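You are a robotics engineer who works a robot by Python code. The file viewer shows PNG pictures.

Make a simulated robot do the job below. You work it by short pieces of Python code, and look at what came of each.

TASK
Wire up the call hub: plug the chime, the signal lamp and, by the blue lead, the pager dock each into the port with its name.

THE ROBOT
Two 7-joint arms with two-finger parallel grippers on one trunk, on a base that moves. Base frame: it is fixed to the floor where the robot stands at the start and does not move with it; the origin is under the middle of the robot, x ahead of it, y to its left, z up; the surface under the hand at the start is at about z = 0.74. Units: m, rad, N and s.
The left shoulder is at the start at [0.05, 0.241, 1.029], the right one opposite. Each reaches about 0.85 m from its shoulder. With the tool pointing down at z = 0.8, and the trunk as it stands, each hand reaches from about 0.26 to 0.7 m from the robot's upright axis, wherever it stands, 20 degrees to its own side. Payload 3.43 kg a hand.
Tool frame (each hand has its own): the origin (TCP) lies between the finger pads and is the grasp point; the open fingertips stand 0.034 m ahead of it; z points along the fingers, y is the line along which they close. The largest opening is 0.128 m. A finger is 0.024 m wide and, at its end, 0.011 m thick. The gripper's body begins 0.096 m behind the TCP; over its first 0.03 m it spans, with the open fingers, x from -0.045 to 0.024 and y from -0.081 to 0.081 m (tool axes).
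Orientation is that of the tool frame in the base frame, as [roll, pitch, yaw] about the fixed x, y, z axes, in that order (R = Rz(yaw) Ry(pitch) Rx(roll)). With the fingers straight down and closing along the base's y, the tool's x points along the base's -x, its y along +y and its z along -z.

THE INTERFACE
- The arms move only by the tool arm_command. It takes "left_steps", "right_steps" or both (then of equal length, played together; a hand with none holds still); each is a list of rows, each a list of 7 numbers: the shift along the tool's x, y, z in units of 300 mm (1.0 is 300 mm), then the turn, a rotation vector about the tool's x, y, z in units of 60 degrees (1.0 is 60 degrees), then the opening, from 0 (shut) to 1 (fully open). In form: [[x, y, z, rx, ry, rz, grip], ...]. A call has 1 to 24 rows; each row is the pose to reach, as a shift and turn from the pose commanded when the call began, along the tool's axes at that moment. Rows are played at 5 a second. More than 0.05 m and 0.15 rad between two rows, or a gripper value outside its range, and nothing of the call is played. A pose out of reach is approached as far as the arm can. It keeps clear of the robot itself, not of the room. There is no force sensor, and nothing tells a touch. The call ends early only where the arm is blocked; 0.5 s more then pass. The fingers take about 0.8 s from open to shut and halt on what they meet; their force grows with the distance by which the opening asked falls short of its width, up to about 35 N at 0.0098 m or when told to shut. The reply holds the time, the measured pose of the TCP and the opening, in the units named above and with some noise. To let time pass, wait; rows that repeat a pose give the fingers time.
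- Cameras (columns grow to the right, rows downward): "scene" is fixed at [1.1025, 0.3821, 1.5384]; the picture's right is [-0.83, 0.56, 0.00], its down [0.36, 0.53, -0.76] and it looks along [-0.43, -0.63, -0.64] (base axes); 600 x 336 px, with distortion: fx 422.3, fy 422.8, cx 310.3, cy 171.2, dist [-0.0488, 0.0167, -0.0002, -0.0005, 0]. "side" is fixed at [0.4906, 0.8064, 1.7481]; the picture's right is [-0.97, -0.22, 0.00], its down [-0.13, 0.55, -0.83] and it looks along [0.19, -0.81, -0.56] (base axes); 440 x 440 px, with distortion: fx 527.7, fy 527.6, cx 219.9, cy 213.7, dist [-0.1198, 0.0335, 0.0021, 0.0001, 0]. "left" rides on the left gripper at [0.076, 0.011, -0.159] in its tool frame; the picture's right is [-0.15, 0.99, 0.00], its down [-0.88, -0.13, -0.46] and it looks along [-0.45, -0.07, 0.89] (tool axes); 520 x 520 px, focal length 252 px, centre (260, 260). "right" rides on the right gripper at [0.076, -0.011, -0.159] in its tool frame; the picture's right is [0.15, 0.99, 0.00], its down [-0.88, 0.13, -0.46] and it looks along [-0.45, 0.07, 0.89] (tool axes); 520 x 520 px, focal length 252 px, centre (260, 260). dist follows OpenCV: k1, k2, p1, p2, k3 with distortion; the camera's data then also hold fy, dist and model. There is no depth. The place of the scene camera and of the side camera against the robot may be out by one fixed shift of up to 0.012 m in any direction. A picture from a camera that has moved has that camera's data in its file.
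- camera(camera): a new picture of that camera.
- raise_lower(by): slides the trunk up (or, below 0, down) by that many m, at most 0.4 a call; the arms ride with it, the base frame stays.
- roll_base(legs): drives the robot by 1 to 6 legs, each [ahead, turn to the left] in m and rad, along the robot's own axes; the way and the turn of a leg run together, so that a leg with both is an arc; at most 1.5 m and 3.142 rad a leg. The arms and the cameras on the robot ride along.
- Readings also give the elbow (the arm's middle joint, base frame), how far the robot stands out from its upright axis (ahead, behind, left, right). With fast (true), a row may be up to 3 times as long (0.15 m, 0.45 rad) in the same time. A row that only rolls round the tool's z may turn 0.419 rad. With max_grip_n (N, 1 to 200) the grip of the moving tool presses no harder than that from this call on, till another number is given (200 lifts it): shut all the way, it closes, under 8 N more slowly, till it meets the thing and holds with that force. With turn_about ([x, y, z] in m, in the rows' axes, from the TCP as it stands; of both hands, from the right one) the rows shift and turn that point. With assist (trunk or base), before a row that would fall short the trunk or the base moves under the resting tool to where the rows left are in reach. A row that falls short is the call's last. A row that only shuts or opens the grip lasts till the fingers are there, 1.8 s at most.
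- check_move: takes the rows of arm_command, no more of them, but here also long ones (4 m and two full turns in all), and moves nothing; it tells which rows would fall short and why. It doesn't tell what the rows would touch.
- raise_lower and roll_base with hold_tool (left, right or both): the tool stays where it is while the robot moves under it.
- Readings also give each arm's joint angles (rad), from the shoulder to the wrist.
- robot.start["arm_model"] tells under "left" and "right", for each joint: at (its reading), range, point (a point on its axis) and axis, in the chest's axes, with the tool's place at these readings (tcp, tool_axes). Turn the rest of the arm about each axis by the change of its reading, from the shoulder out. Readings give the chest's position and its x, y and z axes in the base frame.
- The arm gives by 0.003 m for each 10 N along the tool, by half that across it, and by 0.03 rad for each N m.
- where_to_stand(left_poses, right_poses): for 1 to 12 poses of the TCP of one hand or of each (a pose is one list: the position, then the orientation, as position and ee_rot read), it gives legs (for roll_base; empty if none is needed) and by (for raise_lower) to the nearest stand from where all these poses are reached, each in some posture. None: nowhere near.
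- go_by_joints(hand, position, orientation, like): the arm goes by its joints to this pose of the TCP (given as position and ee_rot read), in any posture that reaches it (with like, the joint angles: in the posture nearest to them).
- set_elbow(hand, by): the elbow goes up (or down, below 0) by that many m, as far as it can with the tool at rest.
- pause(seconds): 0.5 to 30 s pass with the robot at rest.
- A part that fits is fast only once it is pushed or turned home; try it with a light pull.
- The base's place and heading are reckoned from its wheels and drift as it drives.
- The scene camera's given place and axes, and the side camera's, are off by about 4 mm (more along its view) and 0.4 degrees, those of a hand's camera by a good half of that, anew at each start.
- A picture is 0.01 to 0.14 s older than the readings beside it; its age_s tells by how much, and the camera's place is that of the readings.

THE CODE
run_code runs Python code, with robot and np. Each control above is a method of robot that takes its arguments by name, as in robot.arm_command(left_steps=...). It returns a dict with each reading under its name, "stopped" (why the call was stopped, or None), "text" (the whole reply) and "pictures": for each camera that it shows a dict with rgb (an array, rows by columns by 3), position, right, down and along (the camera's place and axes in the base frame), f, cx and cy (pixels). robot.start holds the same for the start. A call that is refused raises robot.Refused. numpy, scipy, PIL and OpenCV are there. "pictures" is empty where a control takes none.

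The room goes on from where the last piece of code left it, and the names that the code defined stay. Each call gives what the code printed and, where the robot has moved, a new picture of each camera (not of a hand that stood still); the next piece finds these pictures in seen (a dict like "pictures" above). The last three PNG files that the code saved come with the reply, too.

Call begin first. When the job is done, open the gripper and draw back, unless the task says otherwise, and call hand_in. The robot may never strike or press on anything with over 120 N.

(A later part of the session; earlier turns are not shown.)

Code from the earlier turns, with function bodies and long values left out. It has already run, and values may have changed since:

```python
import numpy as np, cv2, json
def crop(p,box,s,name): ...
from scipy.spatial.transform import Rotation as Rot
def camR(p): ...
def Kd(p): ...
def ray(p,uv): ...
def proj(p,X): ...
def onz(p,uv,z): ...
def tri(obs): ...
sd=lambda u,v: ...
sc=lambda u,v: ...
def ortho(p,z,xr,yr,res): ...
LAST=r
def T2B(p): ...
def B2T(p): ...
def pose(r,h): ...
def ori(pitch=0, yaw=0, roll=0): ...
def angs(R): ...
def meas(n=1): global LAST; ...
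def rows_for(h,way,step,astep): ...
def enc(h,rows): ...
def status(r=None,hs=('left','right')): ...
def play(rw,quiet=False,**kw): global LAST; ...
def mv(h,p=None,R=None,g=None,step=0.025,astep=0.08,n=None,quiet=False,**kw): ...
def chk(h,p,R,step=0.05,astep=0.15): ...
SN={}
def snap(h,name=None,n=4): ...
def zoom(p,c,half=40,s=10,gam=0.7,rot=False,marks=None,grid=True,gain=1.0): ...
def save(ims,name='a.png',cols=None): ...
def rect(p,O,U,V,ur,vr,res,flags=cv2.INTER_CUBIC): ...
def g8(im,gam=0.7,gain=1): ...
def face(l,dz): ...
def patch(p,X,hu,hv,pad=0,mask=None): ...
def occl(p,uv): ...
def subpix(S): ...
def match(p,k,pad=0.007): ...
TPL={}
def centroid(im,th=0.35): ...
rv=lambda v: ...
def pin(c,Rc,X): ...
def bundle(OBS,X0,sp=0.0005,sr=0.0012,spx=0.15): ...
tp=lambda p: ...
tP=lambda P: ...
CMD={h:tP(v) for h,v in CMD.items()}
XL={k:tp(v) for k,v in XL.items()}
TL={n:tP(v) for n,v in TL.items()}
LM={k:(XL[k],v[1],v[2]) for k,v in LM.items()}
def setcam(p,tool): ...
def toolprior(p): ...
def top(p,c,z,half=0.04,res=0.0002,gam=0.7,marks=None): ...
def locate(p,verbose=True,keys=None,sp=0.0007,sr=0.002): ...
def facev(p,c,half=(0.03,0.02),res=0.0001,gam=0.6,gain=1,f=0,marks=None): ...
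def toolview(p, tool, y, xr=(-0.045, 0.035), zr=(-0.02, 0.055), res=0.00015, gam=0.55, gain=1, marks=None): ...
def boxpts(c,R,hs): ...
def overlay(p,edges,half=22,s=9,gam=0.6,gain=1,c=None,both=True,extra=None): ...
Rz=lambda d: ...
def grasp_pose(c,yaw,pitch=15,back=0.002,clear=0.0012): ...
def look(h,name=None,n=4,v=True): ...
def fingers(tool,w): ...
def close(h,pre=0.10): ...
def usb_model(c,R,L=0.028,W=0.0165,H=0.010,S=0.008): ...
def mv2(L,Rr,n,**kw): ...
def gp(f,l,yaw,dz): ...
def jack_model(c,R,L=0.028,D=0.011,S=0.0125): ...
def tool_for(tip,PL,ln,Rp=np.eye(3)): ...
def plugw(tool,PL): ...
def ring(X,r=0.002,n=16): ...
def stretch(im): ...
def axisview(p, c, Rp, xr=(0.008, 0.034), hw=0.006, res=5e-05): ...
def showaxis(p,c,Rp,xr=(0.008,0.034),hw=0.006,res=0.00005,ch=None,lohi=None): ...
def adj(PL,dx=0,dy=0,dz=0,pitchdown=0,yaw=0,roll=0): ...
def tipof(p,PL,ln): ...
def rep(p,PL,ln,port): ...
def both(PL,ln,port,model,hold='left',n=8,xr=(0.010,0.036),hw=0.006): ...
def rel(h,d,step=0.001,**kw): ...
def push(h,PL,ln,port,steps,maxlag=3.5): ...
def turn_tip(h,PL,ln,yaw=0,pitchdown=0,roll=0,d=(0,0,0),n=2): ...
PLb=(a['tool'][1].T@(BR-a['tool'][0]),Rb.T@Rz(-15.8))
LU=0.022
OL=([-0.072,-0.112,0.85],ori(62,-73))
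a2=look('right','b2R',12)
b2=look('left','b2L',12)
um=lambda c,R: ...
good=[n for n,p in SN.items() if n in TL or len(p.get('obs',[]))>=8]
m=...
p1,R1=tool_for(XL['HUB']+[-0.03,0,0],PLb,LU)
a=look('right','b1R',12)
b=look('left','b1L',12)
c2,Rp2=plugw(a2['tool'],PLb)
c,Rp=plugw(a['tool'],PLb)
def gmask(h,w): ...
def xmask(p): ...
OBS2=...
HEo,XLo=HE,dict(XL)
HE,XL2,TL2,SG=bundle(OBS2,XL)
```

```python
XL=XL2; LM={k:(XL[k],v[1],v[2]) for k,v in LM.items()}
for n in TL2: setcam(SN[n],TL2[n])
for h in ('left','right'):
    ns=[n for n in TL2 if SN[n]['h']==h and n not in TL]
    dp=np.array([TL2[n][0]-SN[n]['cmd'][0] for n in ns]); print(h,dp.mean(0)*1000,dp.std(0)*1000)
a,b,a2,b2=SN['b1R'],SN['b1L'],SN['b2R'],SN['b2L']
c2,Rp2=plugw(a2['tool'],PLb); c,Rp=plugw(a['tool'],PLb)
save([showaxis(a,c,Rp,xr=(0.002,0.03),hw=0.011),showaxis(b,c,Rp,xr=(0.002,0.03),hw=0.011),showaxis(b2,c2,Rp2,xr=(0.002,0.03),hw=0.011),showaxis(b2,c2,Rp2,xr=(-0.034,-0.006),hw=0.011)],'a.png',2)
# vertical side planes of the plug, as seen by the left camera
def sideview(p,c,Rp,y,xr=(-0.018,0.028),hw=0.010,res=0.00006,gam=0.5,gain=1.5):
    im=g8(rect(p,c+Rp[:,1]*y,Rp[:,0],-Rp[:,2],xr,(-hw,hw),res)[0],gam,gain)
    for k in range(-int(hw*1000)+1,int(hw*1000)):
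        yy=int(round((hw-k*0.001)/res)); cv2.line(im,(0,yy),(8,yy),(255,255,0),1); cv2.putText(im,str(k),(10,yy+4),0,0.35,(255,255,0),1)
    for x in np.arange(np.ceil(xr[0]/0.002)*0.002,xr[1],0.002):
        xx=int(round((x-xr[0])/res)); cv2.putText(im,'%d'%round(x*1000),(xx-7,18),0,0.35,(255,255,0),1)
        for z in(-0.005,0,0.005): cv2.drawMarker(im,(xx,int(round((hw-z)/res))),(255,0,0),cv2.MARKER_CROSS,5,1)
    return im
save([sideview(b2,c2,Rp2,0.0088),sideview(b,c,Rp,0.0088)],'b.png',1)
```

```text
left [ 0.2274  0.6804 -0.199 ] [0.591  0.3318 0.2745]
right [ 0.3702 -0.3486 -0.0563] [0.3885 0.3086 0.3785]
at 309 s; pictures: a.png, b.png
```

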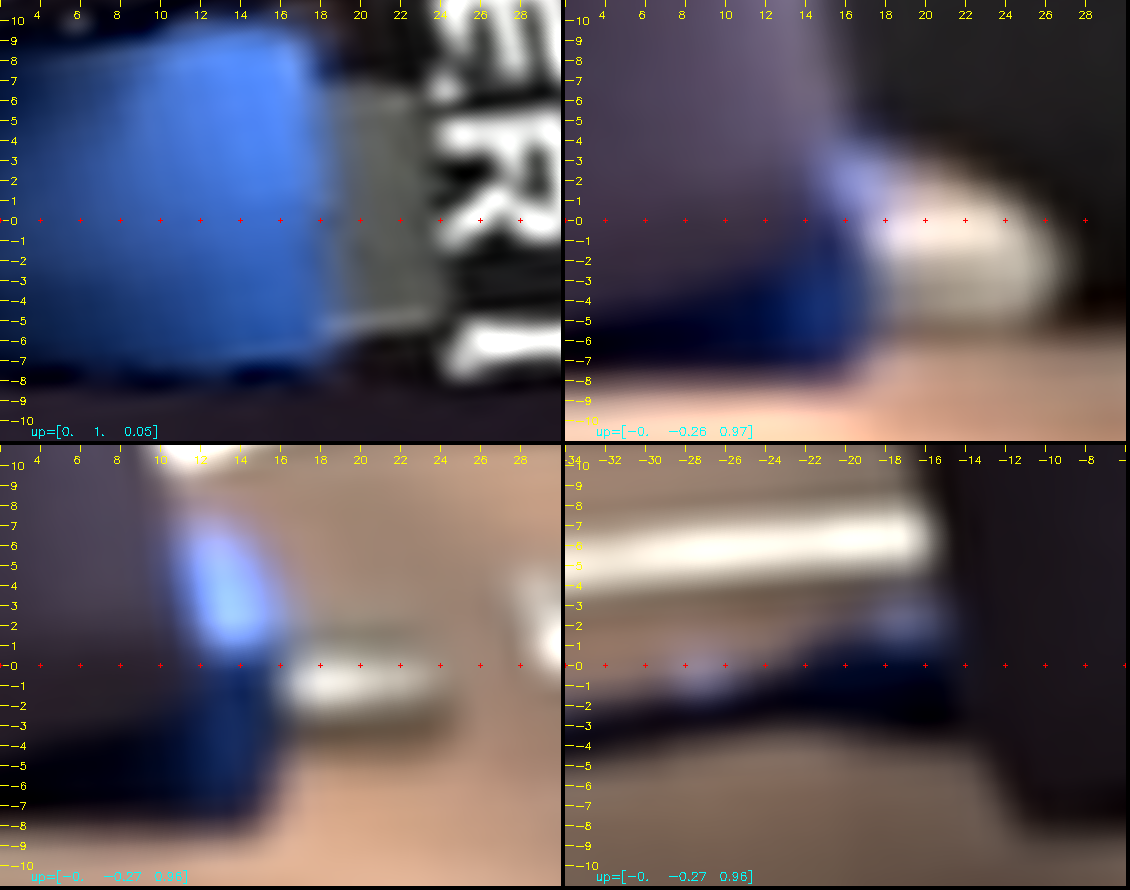

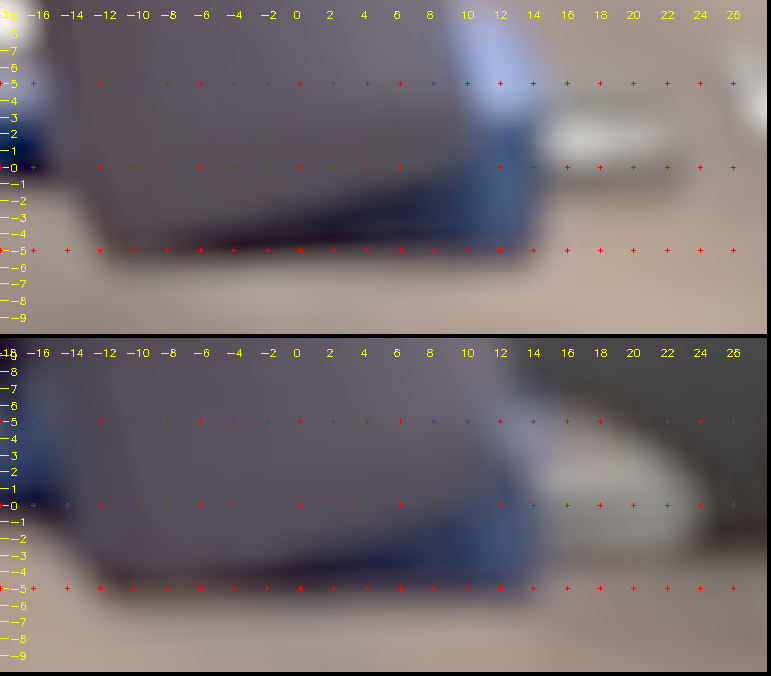

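```python
PLb=adj(PLb,0.7,0.55,-0.35)
p1,R1=tool_for(XL['HUB']+[-0.012,0,0],PLb,LU); mv('right',p1,R1,step=0.006,quiet=True)
p1,R1=tool_for(XL['HUB']+[-0.004,0,0],PLb,LU); mv('right',p1,R1,step=0.002); robot.pause(seconds=0.5)
a,b,e=both(PLb,LU,'HUB',um,hold='right',n=12,hw=0.01)
```

```text
right p [-0.0347 -0.2146  0.8146] ang [15.1 -0.2  0. ] dev mm [ 1.6  0.2 -0.6] devdeg [ 0.03 -0.07 -0.19] w 0.0168
  loc right 8 pts, med px 0.021 corr [-0.6 -0.4  0.4 -0.6  0.6 -0.7] tool-cmd mm [ 0.2 -0.2 -0.1] deg [-0.   -0.09 -0.2 ]
  loc left 5 pts, med px 0.013 corr [-1.  -0.5  0.3  0.7 -0.6  2.8] tool-cmd mm [-0.7  1.1 -0.5] deg [0.16 0.   0.24]
  TIP-port mm [-3.72 -0.32 -0.  ] yaw,pitchdown,roll [-0.2  -0.09 -0.  ]
at 312 s; pictures: scene, right, side, a.png, b.png
```

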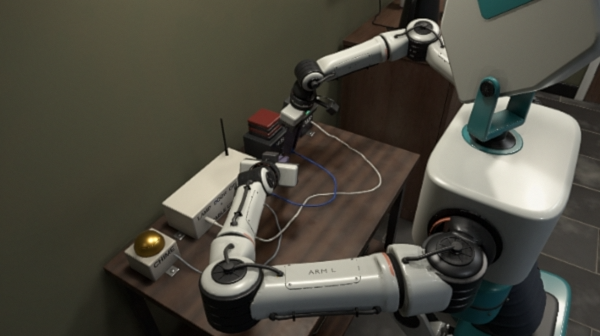

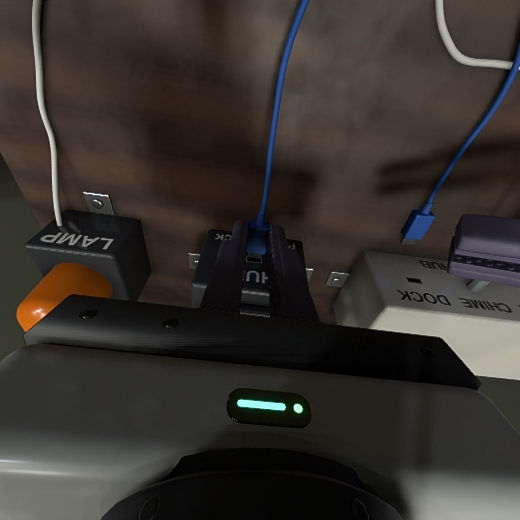

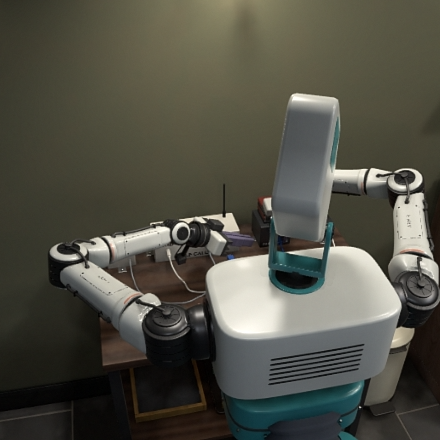

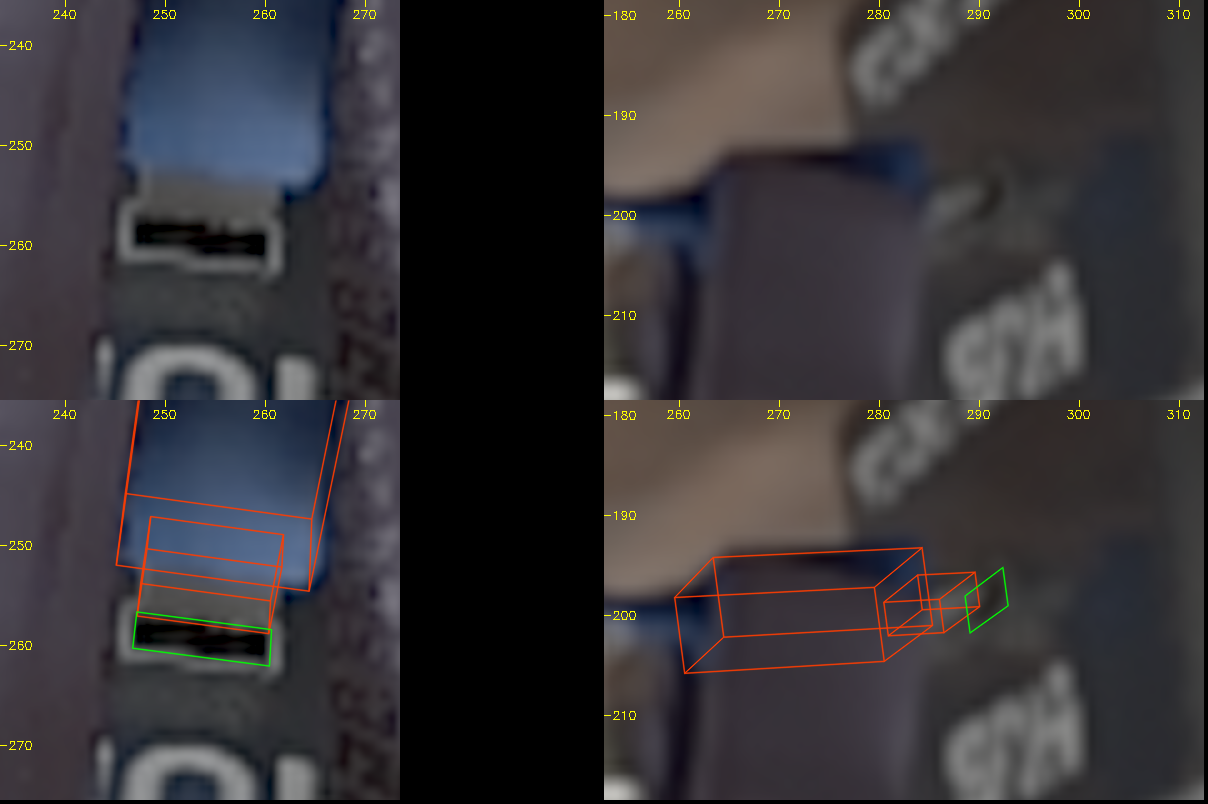

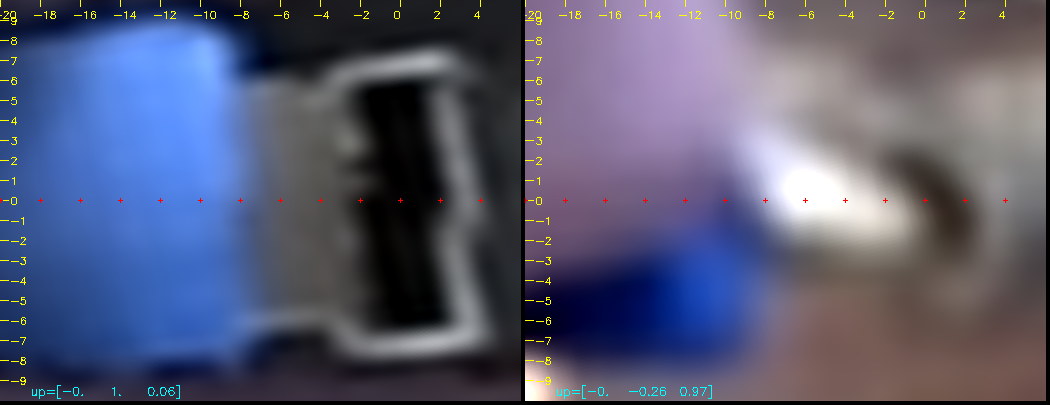

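```python
rel('right',[1,0.15,0],quiet=True)
push('right',PLb,LU,'HUB',[1.5,1.5,1.5,1.5],maxlag=2.0)
a,b,e=both(PLb,LU,'HUB',um,hold='right',n=8,hw=0.01)
```

```text
cmd -1.5 tip [-1.45  0.12  0.76] lag -0.05 ang [-0.22 -0.23 -0.01] n 7 w 0.0168
cmd 0.0 tip [-0.46 -0.49  0.79] lag 0.46 ang [-0.19 -0.16  0.02] n 8 w 0.0168
cmd 1.5 tip [ 0.06 -0.62  0.82] lag 1.44 ang [-0.19 -0.07  0.01] n 8 w 0.0168
cmd 3.0 tip [ 0.93 -0.46  0.83] lag 2.07 ang [-0.24  0.12 -0.09] n 8 w 0.0168
  loc right 8 pts, med px 0.032 corr [-0.2 -0.3 -0.5 -0.1  0.3 -0.9] tool-cmd mm [-2.  -0.4  0.9] deg [-0.09  0.12 -0.24]
  loc left 5 pts, med px 0.017 corr [-1.  -0.5  0.3  0.4 -0.6  3.1] tool-cmd mm [-1.1  1.1 -0.1] deg [ 0.15 -0.04  0.25]
  TIP-port mm [ 0.93 -0.46  0.83] yaw,pitchdown,roll [-0.24  0.12 -0.09]
at 317 s; pictures: scene, right, side, a.png, b.png
```

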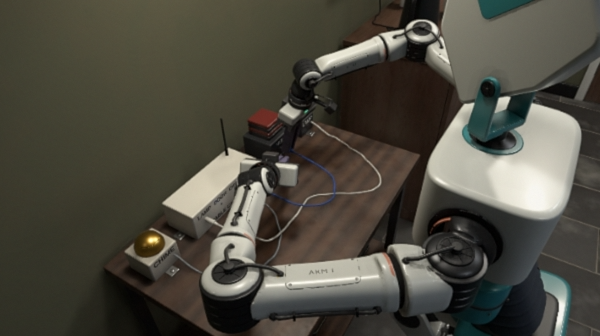

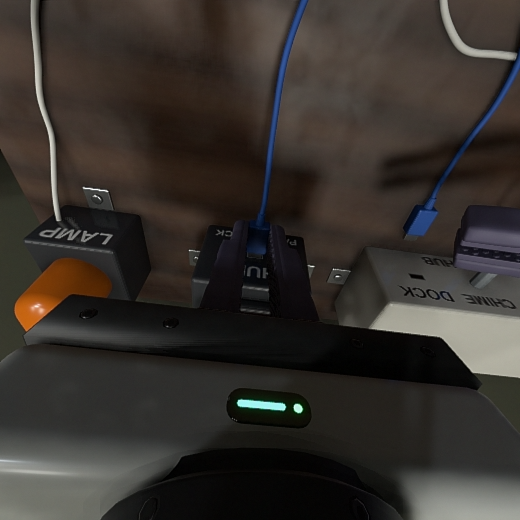

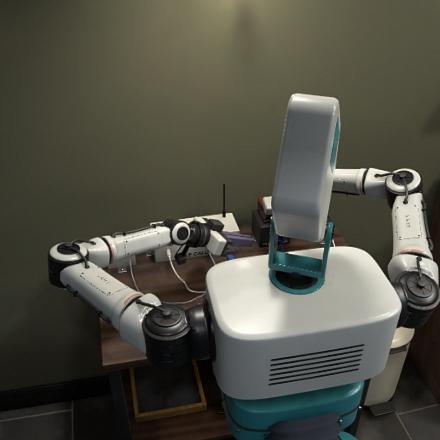

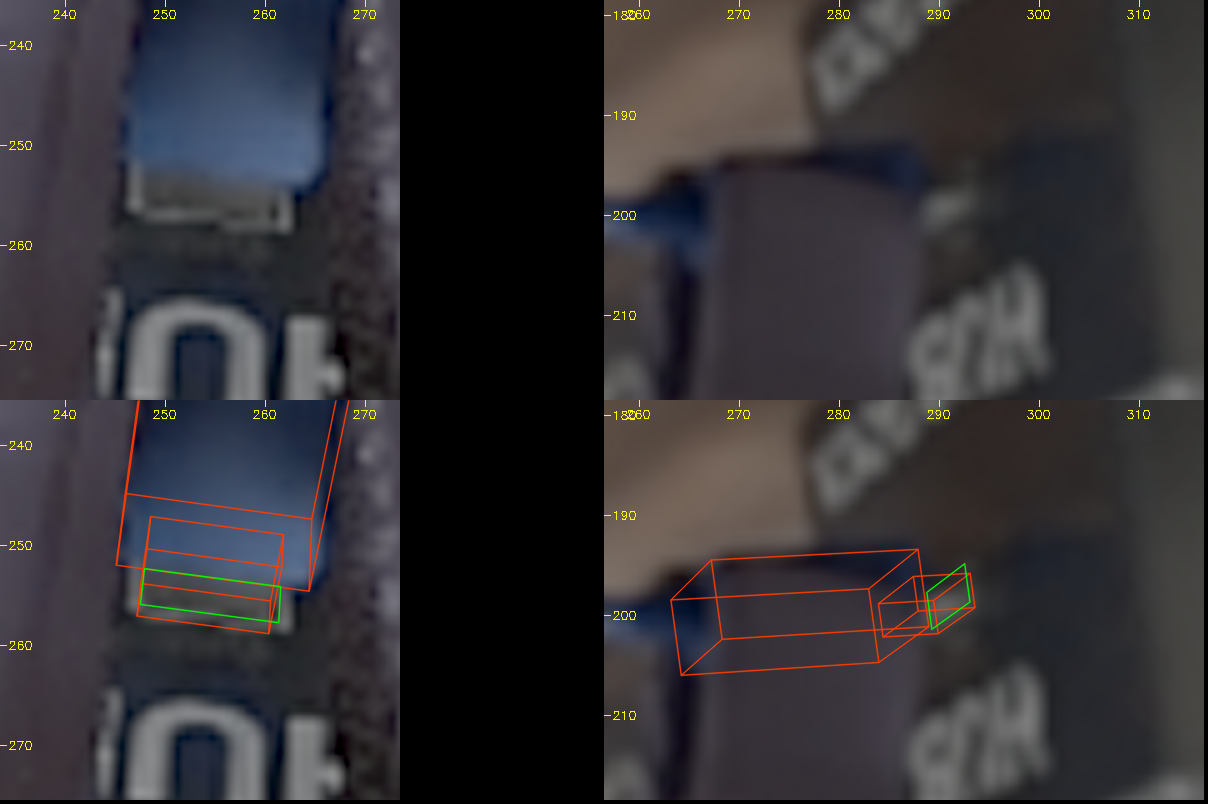

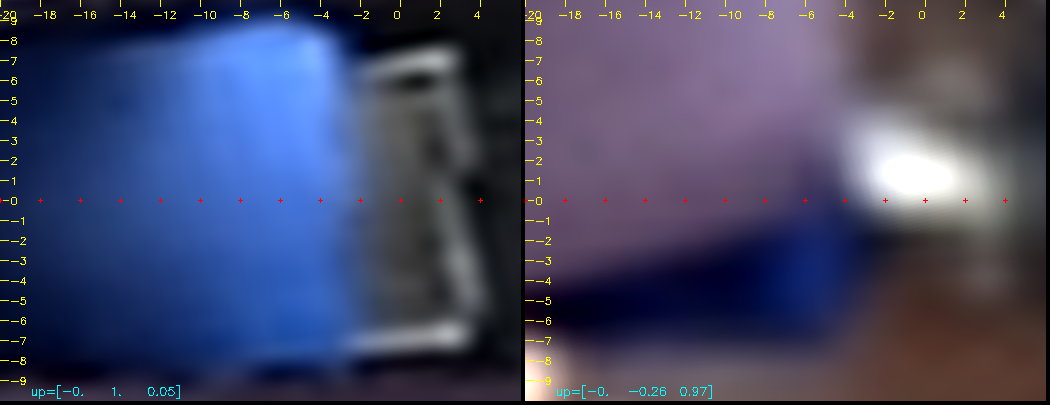

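```python
rel('right',[-3.5,0,0],quiet=True)
rel('right',[0,0.35,-0.7],quiet=True)
push('right',PLb,LU,'HUB',[0,0.7],maxlag=2.0)
```

```text
cmd -0.5 tip [-0.45 -0.32  0.79] lag -0.05 ang [-0.25 -0.28 -0.04] n 8 w 0.0168
cmd 0.2 tip [-0.5  -0.29  0.78] lag 0.70 ang [-0.24 -0.27 -0.04] n 8 w 0.0168
at 320 s; pictures: scene, side
```

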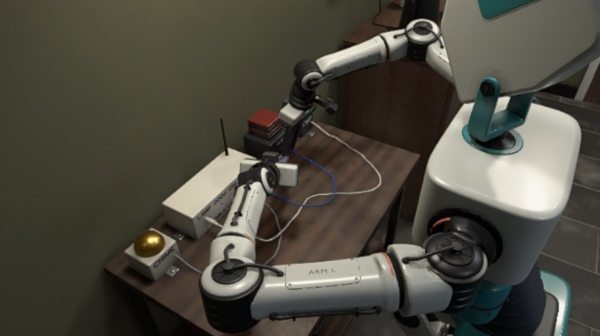

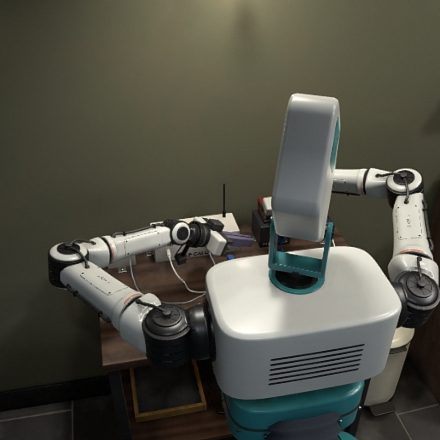

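```python
rel('right',[-8.2,0,0],step=0.002,quiet=True)
push('right',PLb,LU,'HUB',[0,2,2,1,1,1],maxlag=2.0)
a,b,e=both(PLb,LU,'HUB',um,hold='right',n=8,hw=0.01)
```

```text
cmd -8.0 tip [-8.03 -0.27 -0.48] lag 0.03 ang [-0.21 -0.08 -0.  ] n 7 w 0.0168
cmd -6.0 tip [-6.71 -0.51 -0.62] lag 0.71 ang [-0.21 -0.08 -0.  ] n 7 w 0.0168
cmd -4.0 tip [-4.47 -0.39 -0.73] lag 0.47 ang [-0.21 -0.06 -0.  ] n 8 w 0.0168
cmd -3.0 tip [-3.65  0.18 -0.82] lag 0.65 ang [-0.2  -0.05  0.  ] n 8 w 0.0168
cmd -2.0 tip [-2.31 -0.15 -0.92] lag 0.31 ang [-0.21 -0.05 -0.  ] n 8 w 0.0168
cmd -1.0 tip [-0.92 -0.44 -1.  ] lag -0.08 ang [-0.2  -0.09  0.  ] n 8 w 0.0168
  loc right 8 pts, med px 0.028 corr [-0.3 -0.1 -0.9 -0.6  0.8 -1.5] tool-cmd mm [ 0.  -0.8 -0.4] deg [ 0.   -0.09 -0.2 ]
  loc left 5 pts, med px 0.011 corr [-1.  -0.5  0.3  0.7 -0.6  2.9] tool-cmd mm [-0.7  1.1 -0.5] deg [0.16 0.   0.24]
  TIP-port mm [-0.92 -0.44 -1.  ] yaw,pitchdown,roll [-0.2  -0.09  0.  ]
at 328 s; pictures: scene, side, a.png, b.png
```

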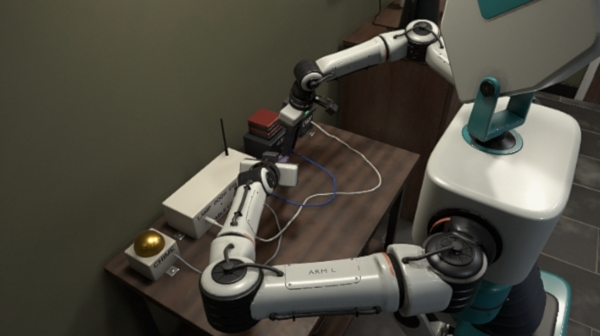

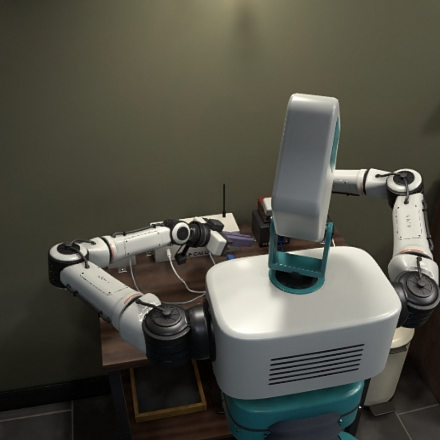

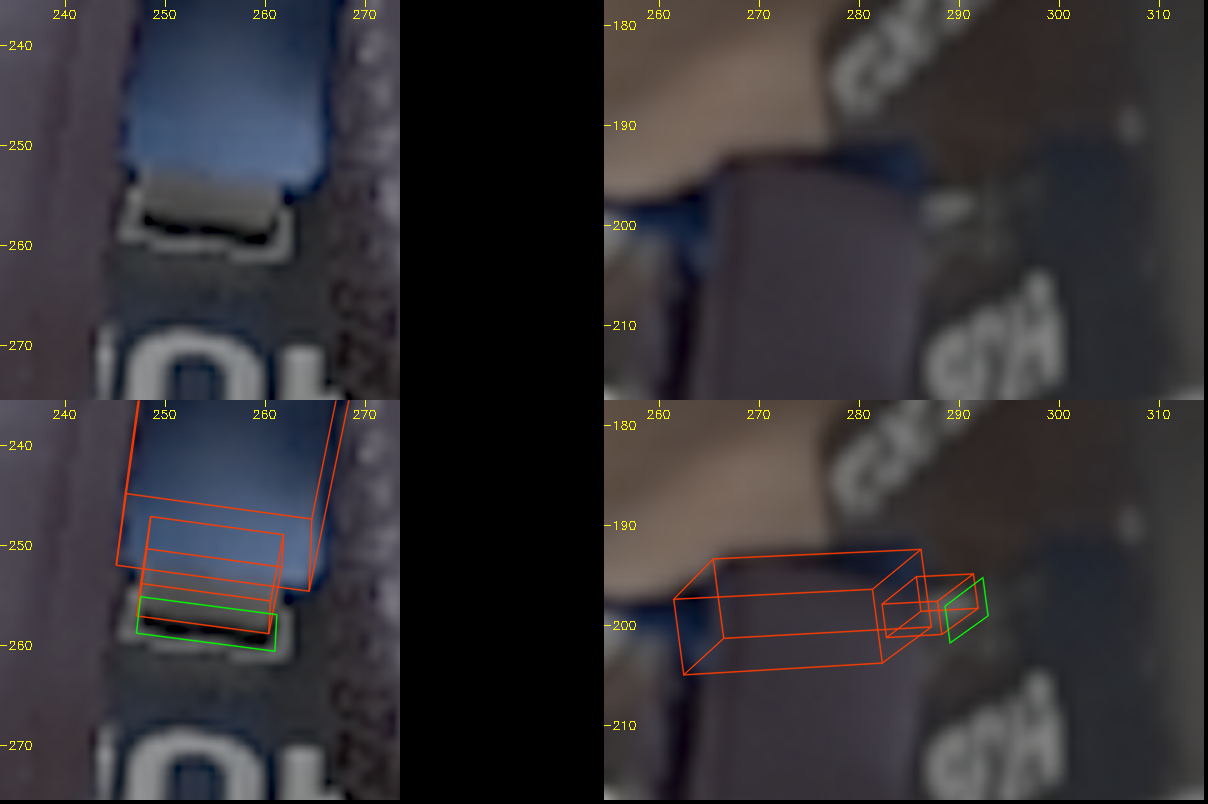

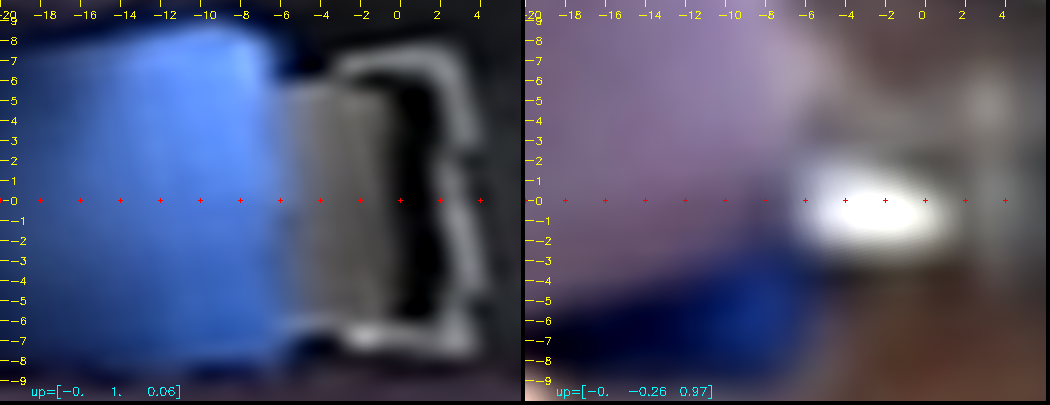

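```python
def servo(h,PL,ln,port,f,tol=0.25,it=8,gain=0.7,off=(0,0)):
    for i in range(it):
        a=look(h,None,4,False); t,Rp=tipof(a,PL,ln); e=(t-XL[port])*1000-[f,off[0],off[1]]
        print('  servo',((t-XL[port])*1000).round(2),Rot.from_matrix(Rp).as_euler('ZYX',degrees=True).round(2),len(a.get('obs',[])))
        if np.abs(e[1:]).max()<tol: return True
        rel(h,[-0.5*e[0],-gain*e[1],-gain*e[2]],quiet=True); robot.pause(seconds=0.5)
    return False
if servo('right',PLb,LU,'HUB',-1.0):
    push('right',PLb,LU,'HUB',[1.2,1.2,1.2,1.2],maxlag=2.2)
a,b,e=both(PLb,LU,'HUB',um,hold='right',n=8,hw=0.01)
```

```text
servo [-0.92 -0.44 -1.  ] [-0.2  -0.09  0.  ] 8
  servo [-1.1  -0.38  0.34] [-0.21 -0.11  0.01] 8
  servo [-1.1  -0.38  0.34] [-0.2  -0.11  0.01] 8
  servo [-0.76  0.8   0.33] [-0.26 -0.21 -0.06] 8
  servo [-0.77  0.82  0.32] [-0.25 -0.24 -0.04] 8
  servo [-1.32 -0.    0.26] [-0.14 -0.24  0.06] 8
  servo [-1.31 -0.27  0.25] [-0.16 -0.24  0.05] 8
  servo [-1.31 -0.29  0.25] [-0.17 -0.22  0.04] 8
  loc right 8 pts, med px 0.034 corr [-0.3 -0.5  0.2 -0.6  0.5 -1.5] tool-cmd mm [-0.4 -0.6  1.5] deg [-0.05 -0.26 -0.29]
  loc left 5 pts, med px 0.011 corr [-1.  -0.5  0.2  0.6 -0.5  3. ] tool-cmd mm [-1.   1.1 -0.2] deg [ 0.16 -0.03  0.25]
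  TIP-port mm [-0.98 -0.2   0.16] yaw,pitchdown,roll [-0.29 -0.26 -0.05]
at 334 s; pictures: scene, side, a.png, b.png
```

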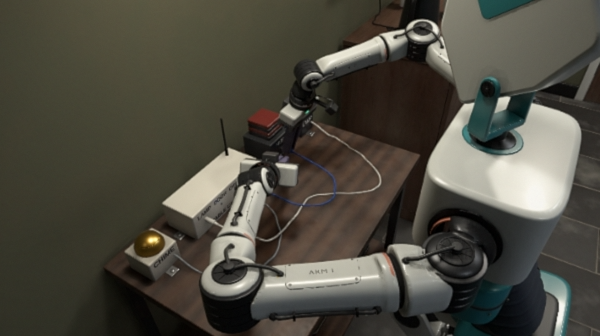

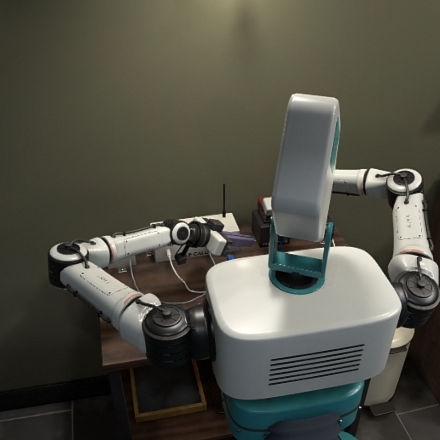

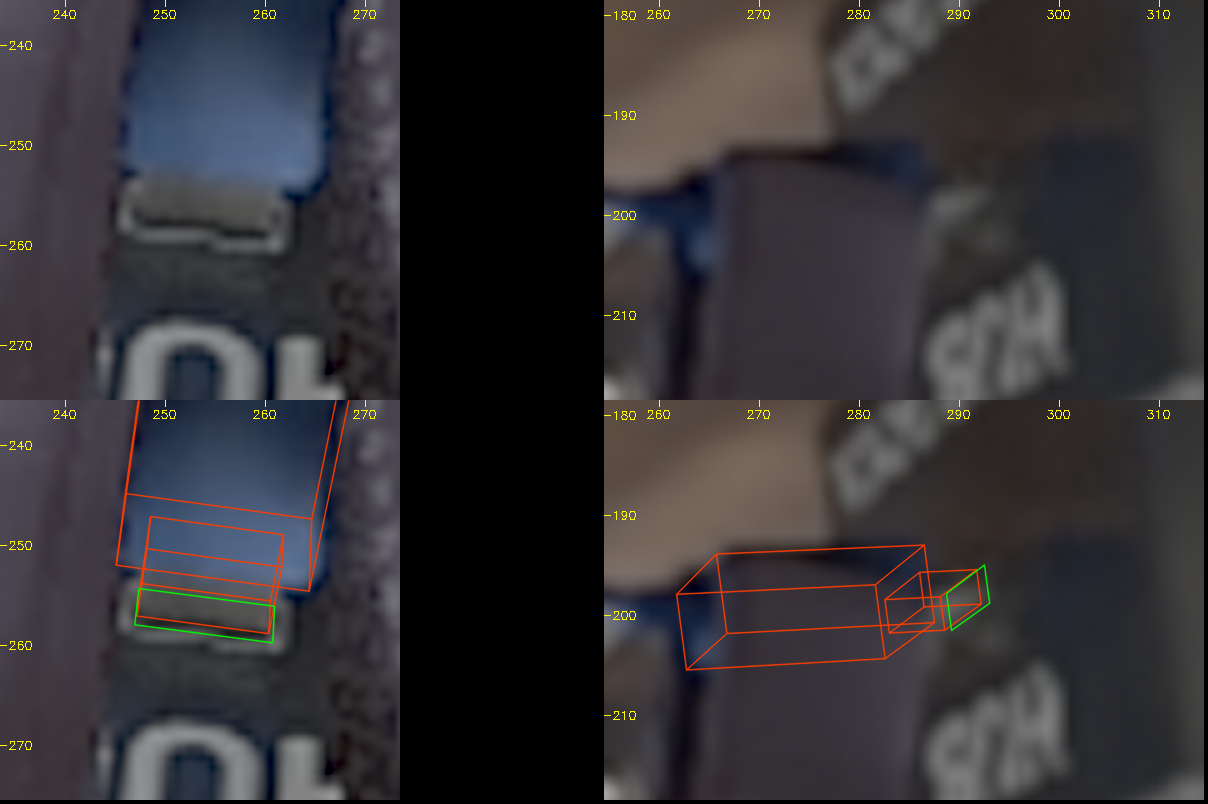

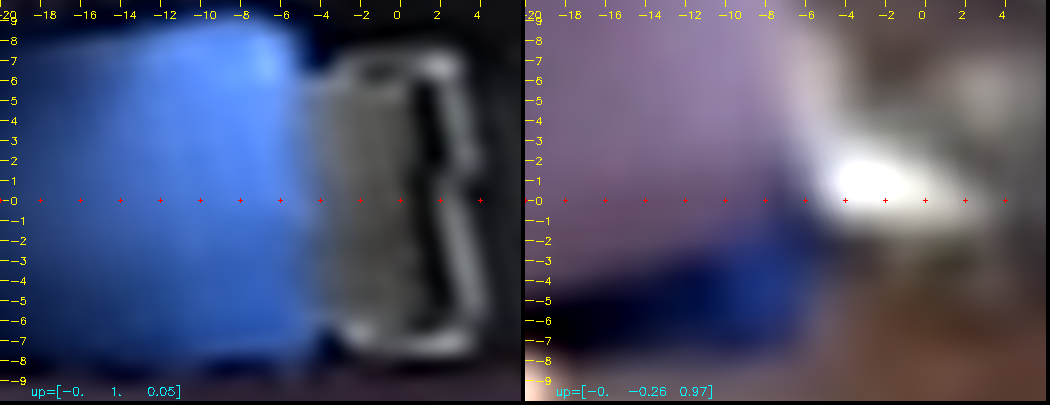

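```python
rel('right',[1.2,0,0.5],quiet=True)
push('right',PLb,LU,'HUB',[0,1,1,1,1,1],maxlag=2.6)
a,b,e=both(PLb,LU,'HUB',um,hold='right',n=8,hw=0.01)
```

```text
cmd 0.5 tip [-0.31 -0.15  0.28] lag 0.81 ang [-0.26 -0.12 -0.06] n 8 w 0.0168
cmd 1.5 tip [ 0.56 -0.11  0.3 ] lag 0.94 ang [-0.22 -0.02 -0.08] n 8 w 0.0168
cmd 2.5 tip [ 0.9  -0.11  0.32] lag 1.60 ang [-0.22  0.06 -0.09] n 8 w 0.0168
cmd 3.5 tip [ 0.95 -0.12  0.32] lag 2.55 ang [-0.22  0.12 -0.1 ] n 8 w 0.0168
cmd 4.5 tip [ 1.85 -0.18  0.34] lag 2.65 ang [-0.2   0.21 -0.08] n 8 w 0.0168
  loc right 8 pts, med px 0.033 corr [-0.1 -0.6 -0.8 -1.2  1.  -0.5] tool-cmd mm [-2.5 -0.6  1.4] deg [-0.08  0.21 -0.2 ]
  loc left 5 pts, med px 0.021 corr [-1.  -0.5  0.3  0.3 -0.7  3.2] tool-cmd mm [-1.1  1.2 -0. ] deg [ 0.14 -0.05  0.26]
  TIP-port mm [ 1.85 -0.18  0.33] yaw,pitchdown,roll [-0.2   0.21 -0.08]
at 340 s; pictures: scene, side, a.png, b.png
```

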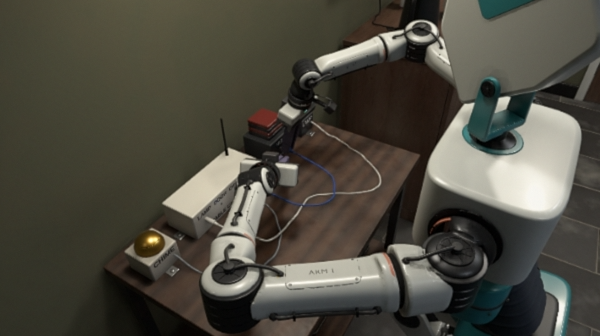

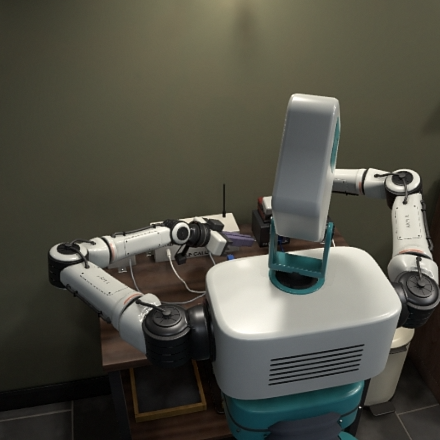

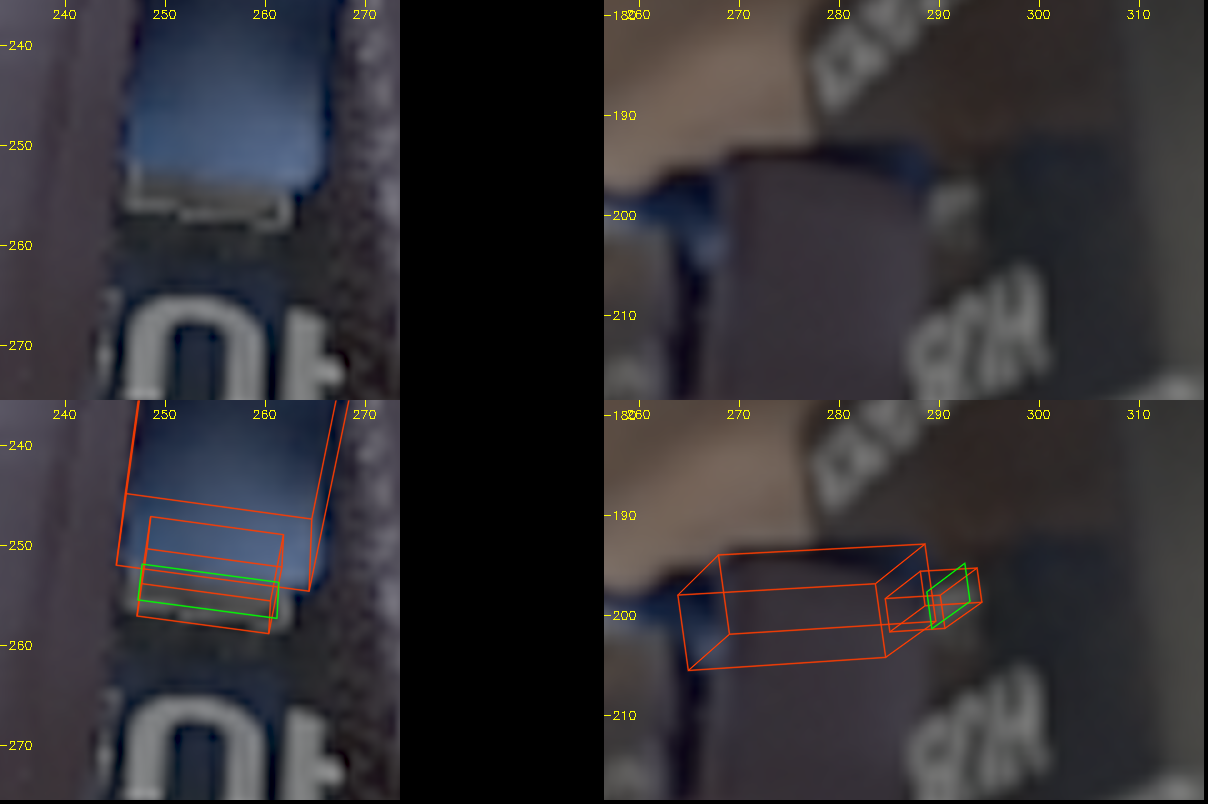

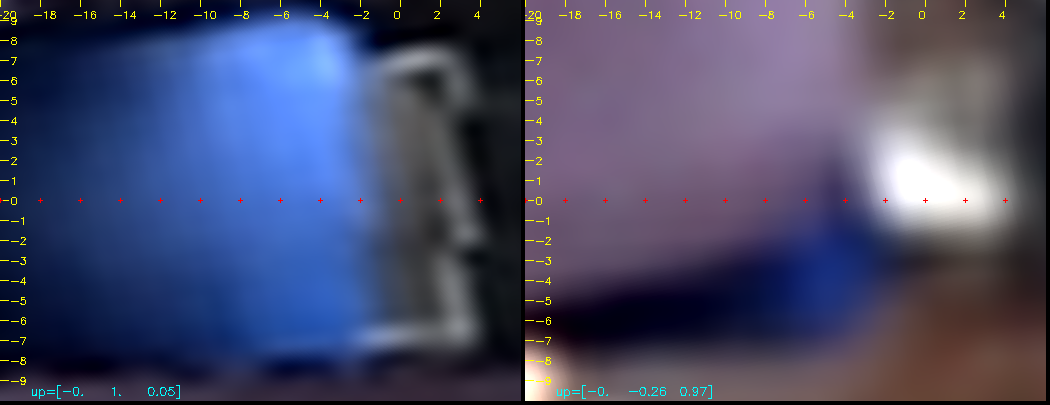

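```python
tc,_=tipof({'tool':CMD['right']},PLb,LU); print((tc-XL['HUB'])*1000)
rel('right',[0,-0.3,1.4],quiet=True)
push('right',PLb,LU,'HUB',[0,1.2,1.2,1.2,1.2,1.2,1.2,1.2,1.2],maxlag=6)
a,b,e=both(PLb,LU,'HUB',um,hold='right',n=8,hw=0.01)
```

```text
[ 4.5021  0.6088 -0.9528]
cmd 4.5 tip [ 2.12 -0.2   0.36] lag 2.38 ang [-0.17  0.43 -0.1 ] n 8 w 0.0168
cmd 5.7 tip [ 2.2  -0.2   0.37] lag 3.50 ang [-0.15  0.47 -0.1 ] n 8 w 0.0168
cmd 6.9 tip [ 2.69 -0.26  0.36] lag 4.22 ang [-0.18  0.65 -0.19] n 8 w 0.0168
cmd 8.1 tip [ 3.27 -0.27  0.36] lag 4.84 ang [-0.11  0.74 -0.17] n 8 w 0.0168
cmd 9.3 tip [ 3.45 -0.15  0.38] lag 5.85 ang [-0.16  0.85 -0.21] n 7 w 0.0168
cmd 10.5 tip [ 6.44 -0.08  0.39] lag 4.06 ang [-0.16  0.68 -0.13] n 7 w 0.0168
cmd 11.7 tip [ 7.62 -0.14  0.39] lag 4.08 ang [-0.21  0.69 -0.15] n 7 w 0.0168
cmd 12.9 tip [ 7.76 -0.13  0.38] lag 5.15 ang [-0.18  0.86 -0.18] n 7 w 0.0168
cmd 14.1 tip [ 7.77 -0.13  0.37] lag 6.33 ang [-0.2   1.06 -0.25] n 7 w 0.0168
  loc right 7 pts, med px 0.041 corr [ 0.1  0.  -0.5 -0.3  0.8  0.3] tool-cmd mm [-5.7 -0.2  0.5] deg [-0.25  1.06 -0.19]
  loc left 5 pts, med px 0.026 corr [-0.7 -0.7  0.6  1.8 -0.5  2.8] tool-cmd mm [-1.5  1.   0.2] deg [ 0.15 -0.12  0.27]
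  TIP-port mm [ 7.77 -0.13  0.37] yaw,pitchdown,roll [-0.2   1.06 -0.25]
at 349 s; pictures: scene, right, side, a.png, b.png
```

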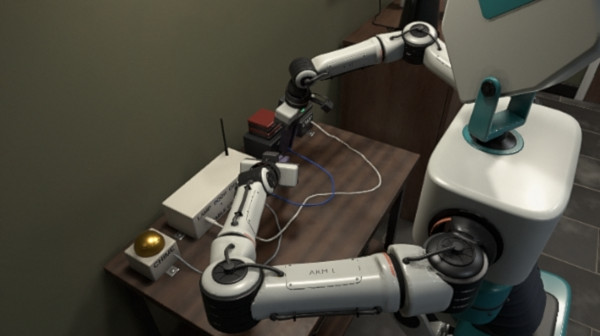

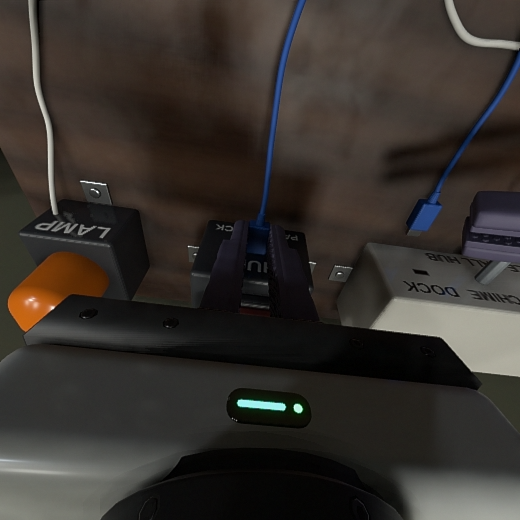

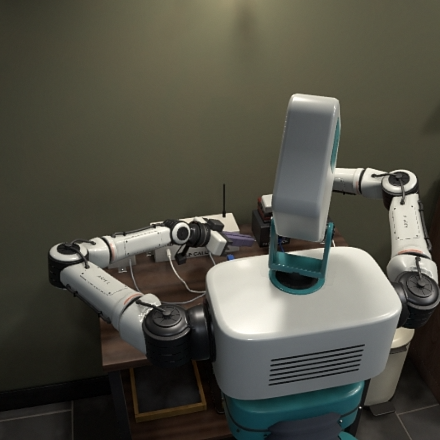

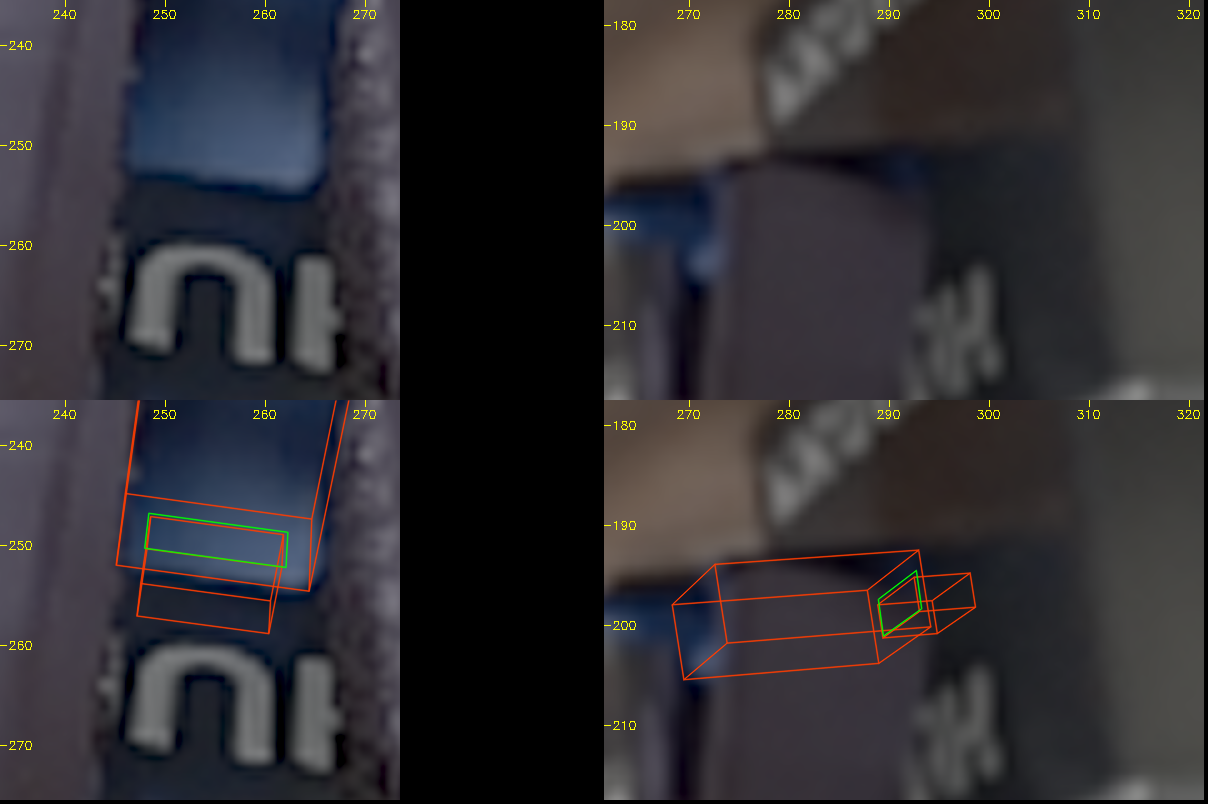

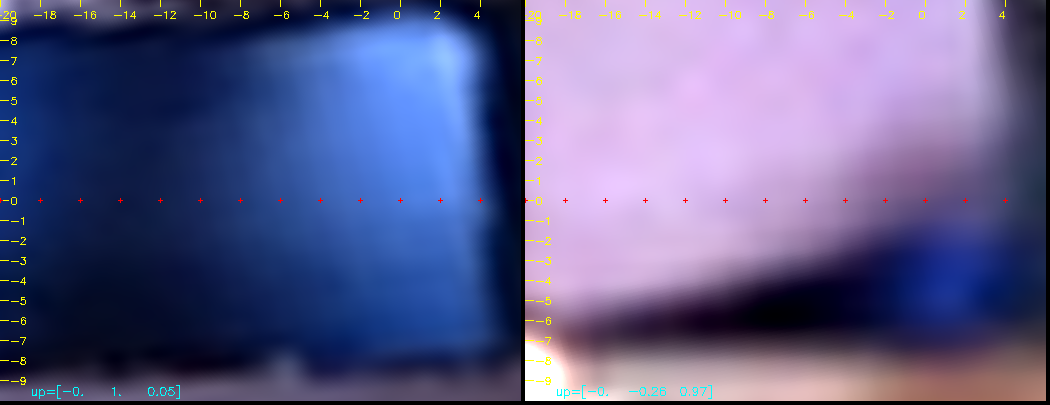

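```python
turn_tip('right',PLb,LU-0.004,pitchdown=-0.9)
push('right',PLb,LU,'HUB',[0,0.8],maxlag=9)
turn_tip('right',PLb,LU-0.004,pitchdown=0.8,d=(-7.0,-0.3,0),n=6)
push('right',PLb,LU,'HUB',[0,-1,-0.8,1.7])
mv('right',g=0.24,n=5)
rel('right',[-3,0,15],step=0.004,quiet=True)
rel('right',[-25,-10,50],step=0.012); robot.pause(seconds=0.5)
a=look('right','bdR',8); b=look('left','bdL',8)
m=usb_model(XL['HUB']+[-0.014,0,0],np.eye(3),W=0.017,S=0.0001)
save([overlay(a,m,22,10,gam=0.5),overlay(b,m,(26,22),10,gam=0.5)],'a.png')
```

```text
cmd 14.1 tip [ 7.8  -0.18  0.39] lag 6.30 ang [-0.03  0.53 -0.02] n 7 w 0.0168
cmd 14.9 tip [ 7.8  -0.18  0.39] lag 7.10 ang [-0.03  0.54 -0.01] n 7 w 0.0168
cmd 7.9 tip [ 7.73 -0.16  0.42] lag 0.17 ang [ 0.11  0.05 -0.03] n 7 w 0.0168
cmd 6.9 tip [ 7.71 -0.17  0.45] lag -0.81 ang [ 0.06 -0.15  0.02] n 7 w 0.0168
cmd 6.1 tip [ 7.67 -0.13  0.46] lag -1.57 ang [ 0.08 -0.28  0.07] n 7 w 0.0168
cmd 7.8 tip [ 7.67 -0.16  0.45] lag 0.13 ang [ 0.13 -0.16  0.07] n 7 w 0.0168
  right p [-0.0236 -0.2157  0.8156] ang [15.2  0.3 -0.3] dev mm [ 1.  -0.9  0. ] devdeg [-0.25 -0.14  0.3 ] w 0.0309
  right p [-0.0537 -0.2256  0.8818] ang [15.1  0.1 -0.2] dev mm [-1.1 -0.8  1.2] devdeg [-0.2  -0.03  0.15] w 0.0309
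  loc right 11 pts, med px 0.026 corr [ 0.7  0.1 -0.7 -0.9 -0.3  0.3] tool-cmd mm [-0.1 -0.5  0.3] deg [-0.28 -0.06  0.14]
  loc left 6 pts, med px 0.023 corr [-0.5 -0.5 -0.2  0.9 -0.6  1.2] tool-cmd mm [-0.7  1.2 -0.5] deg [ 0.13 -0.01  0.2 ]
at 362 s; pictures: scene, right, side, a.png
```

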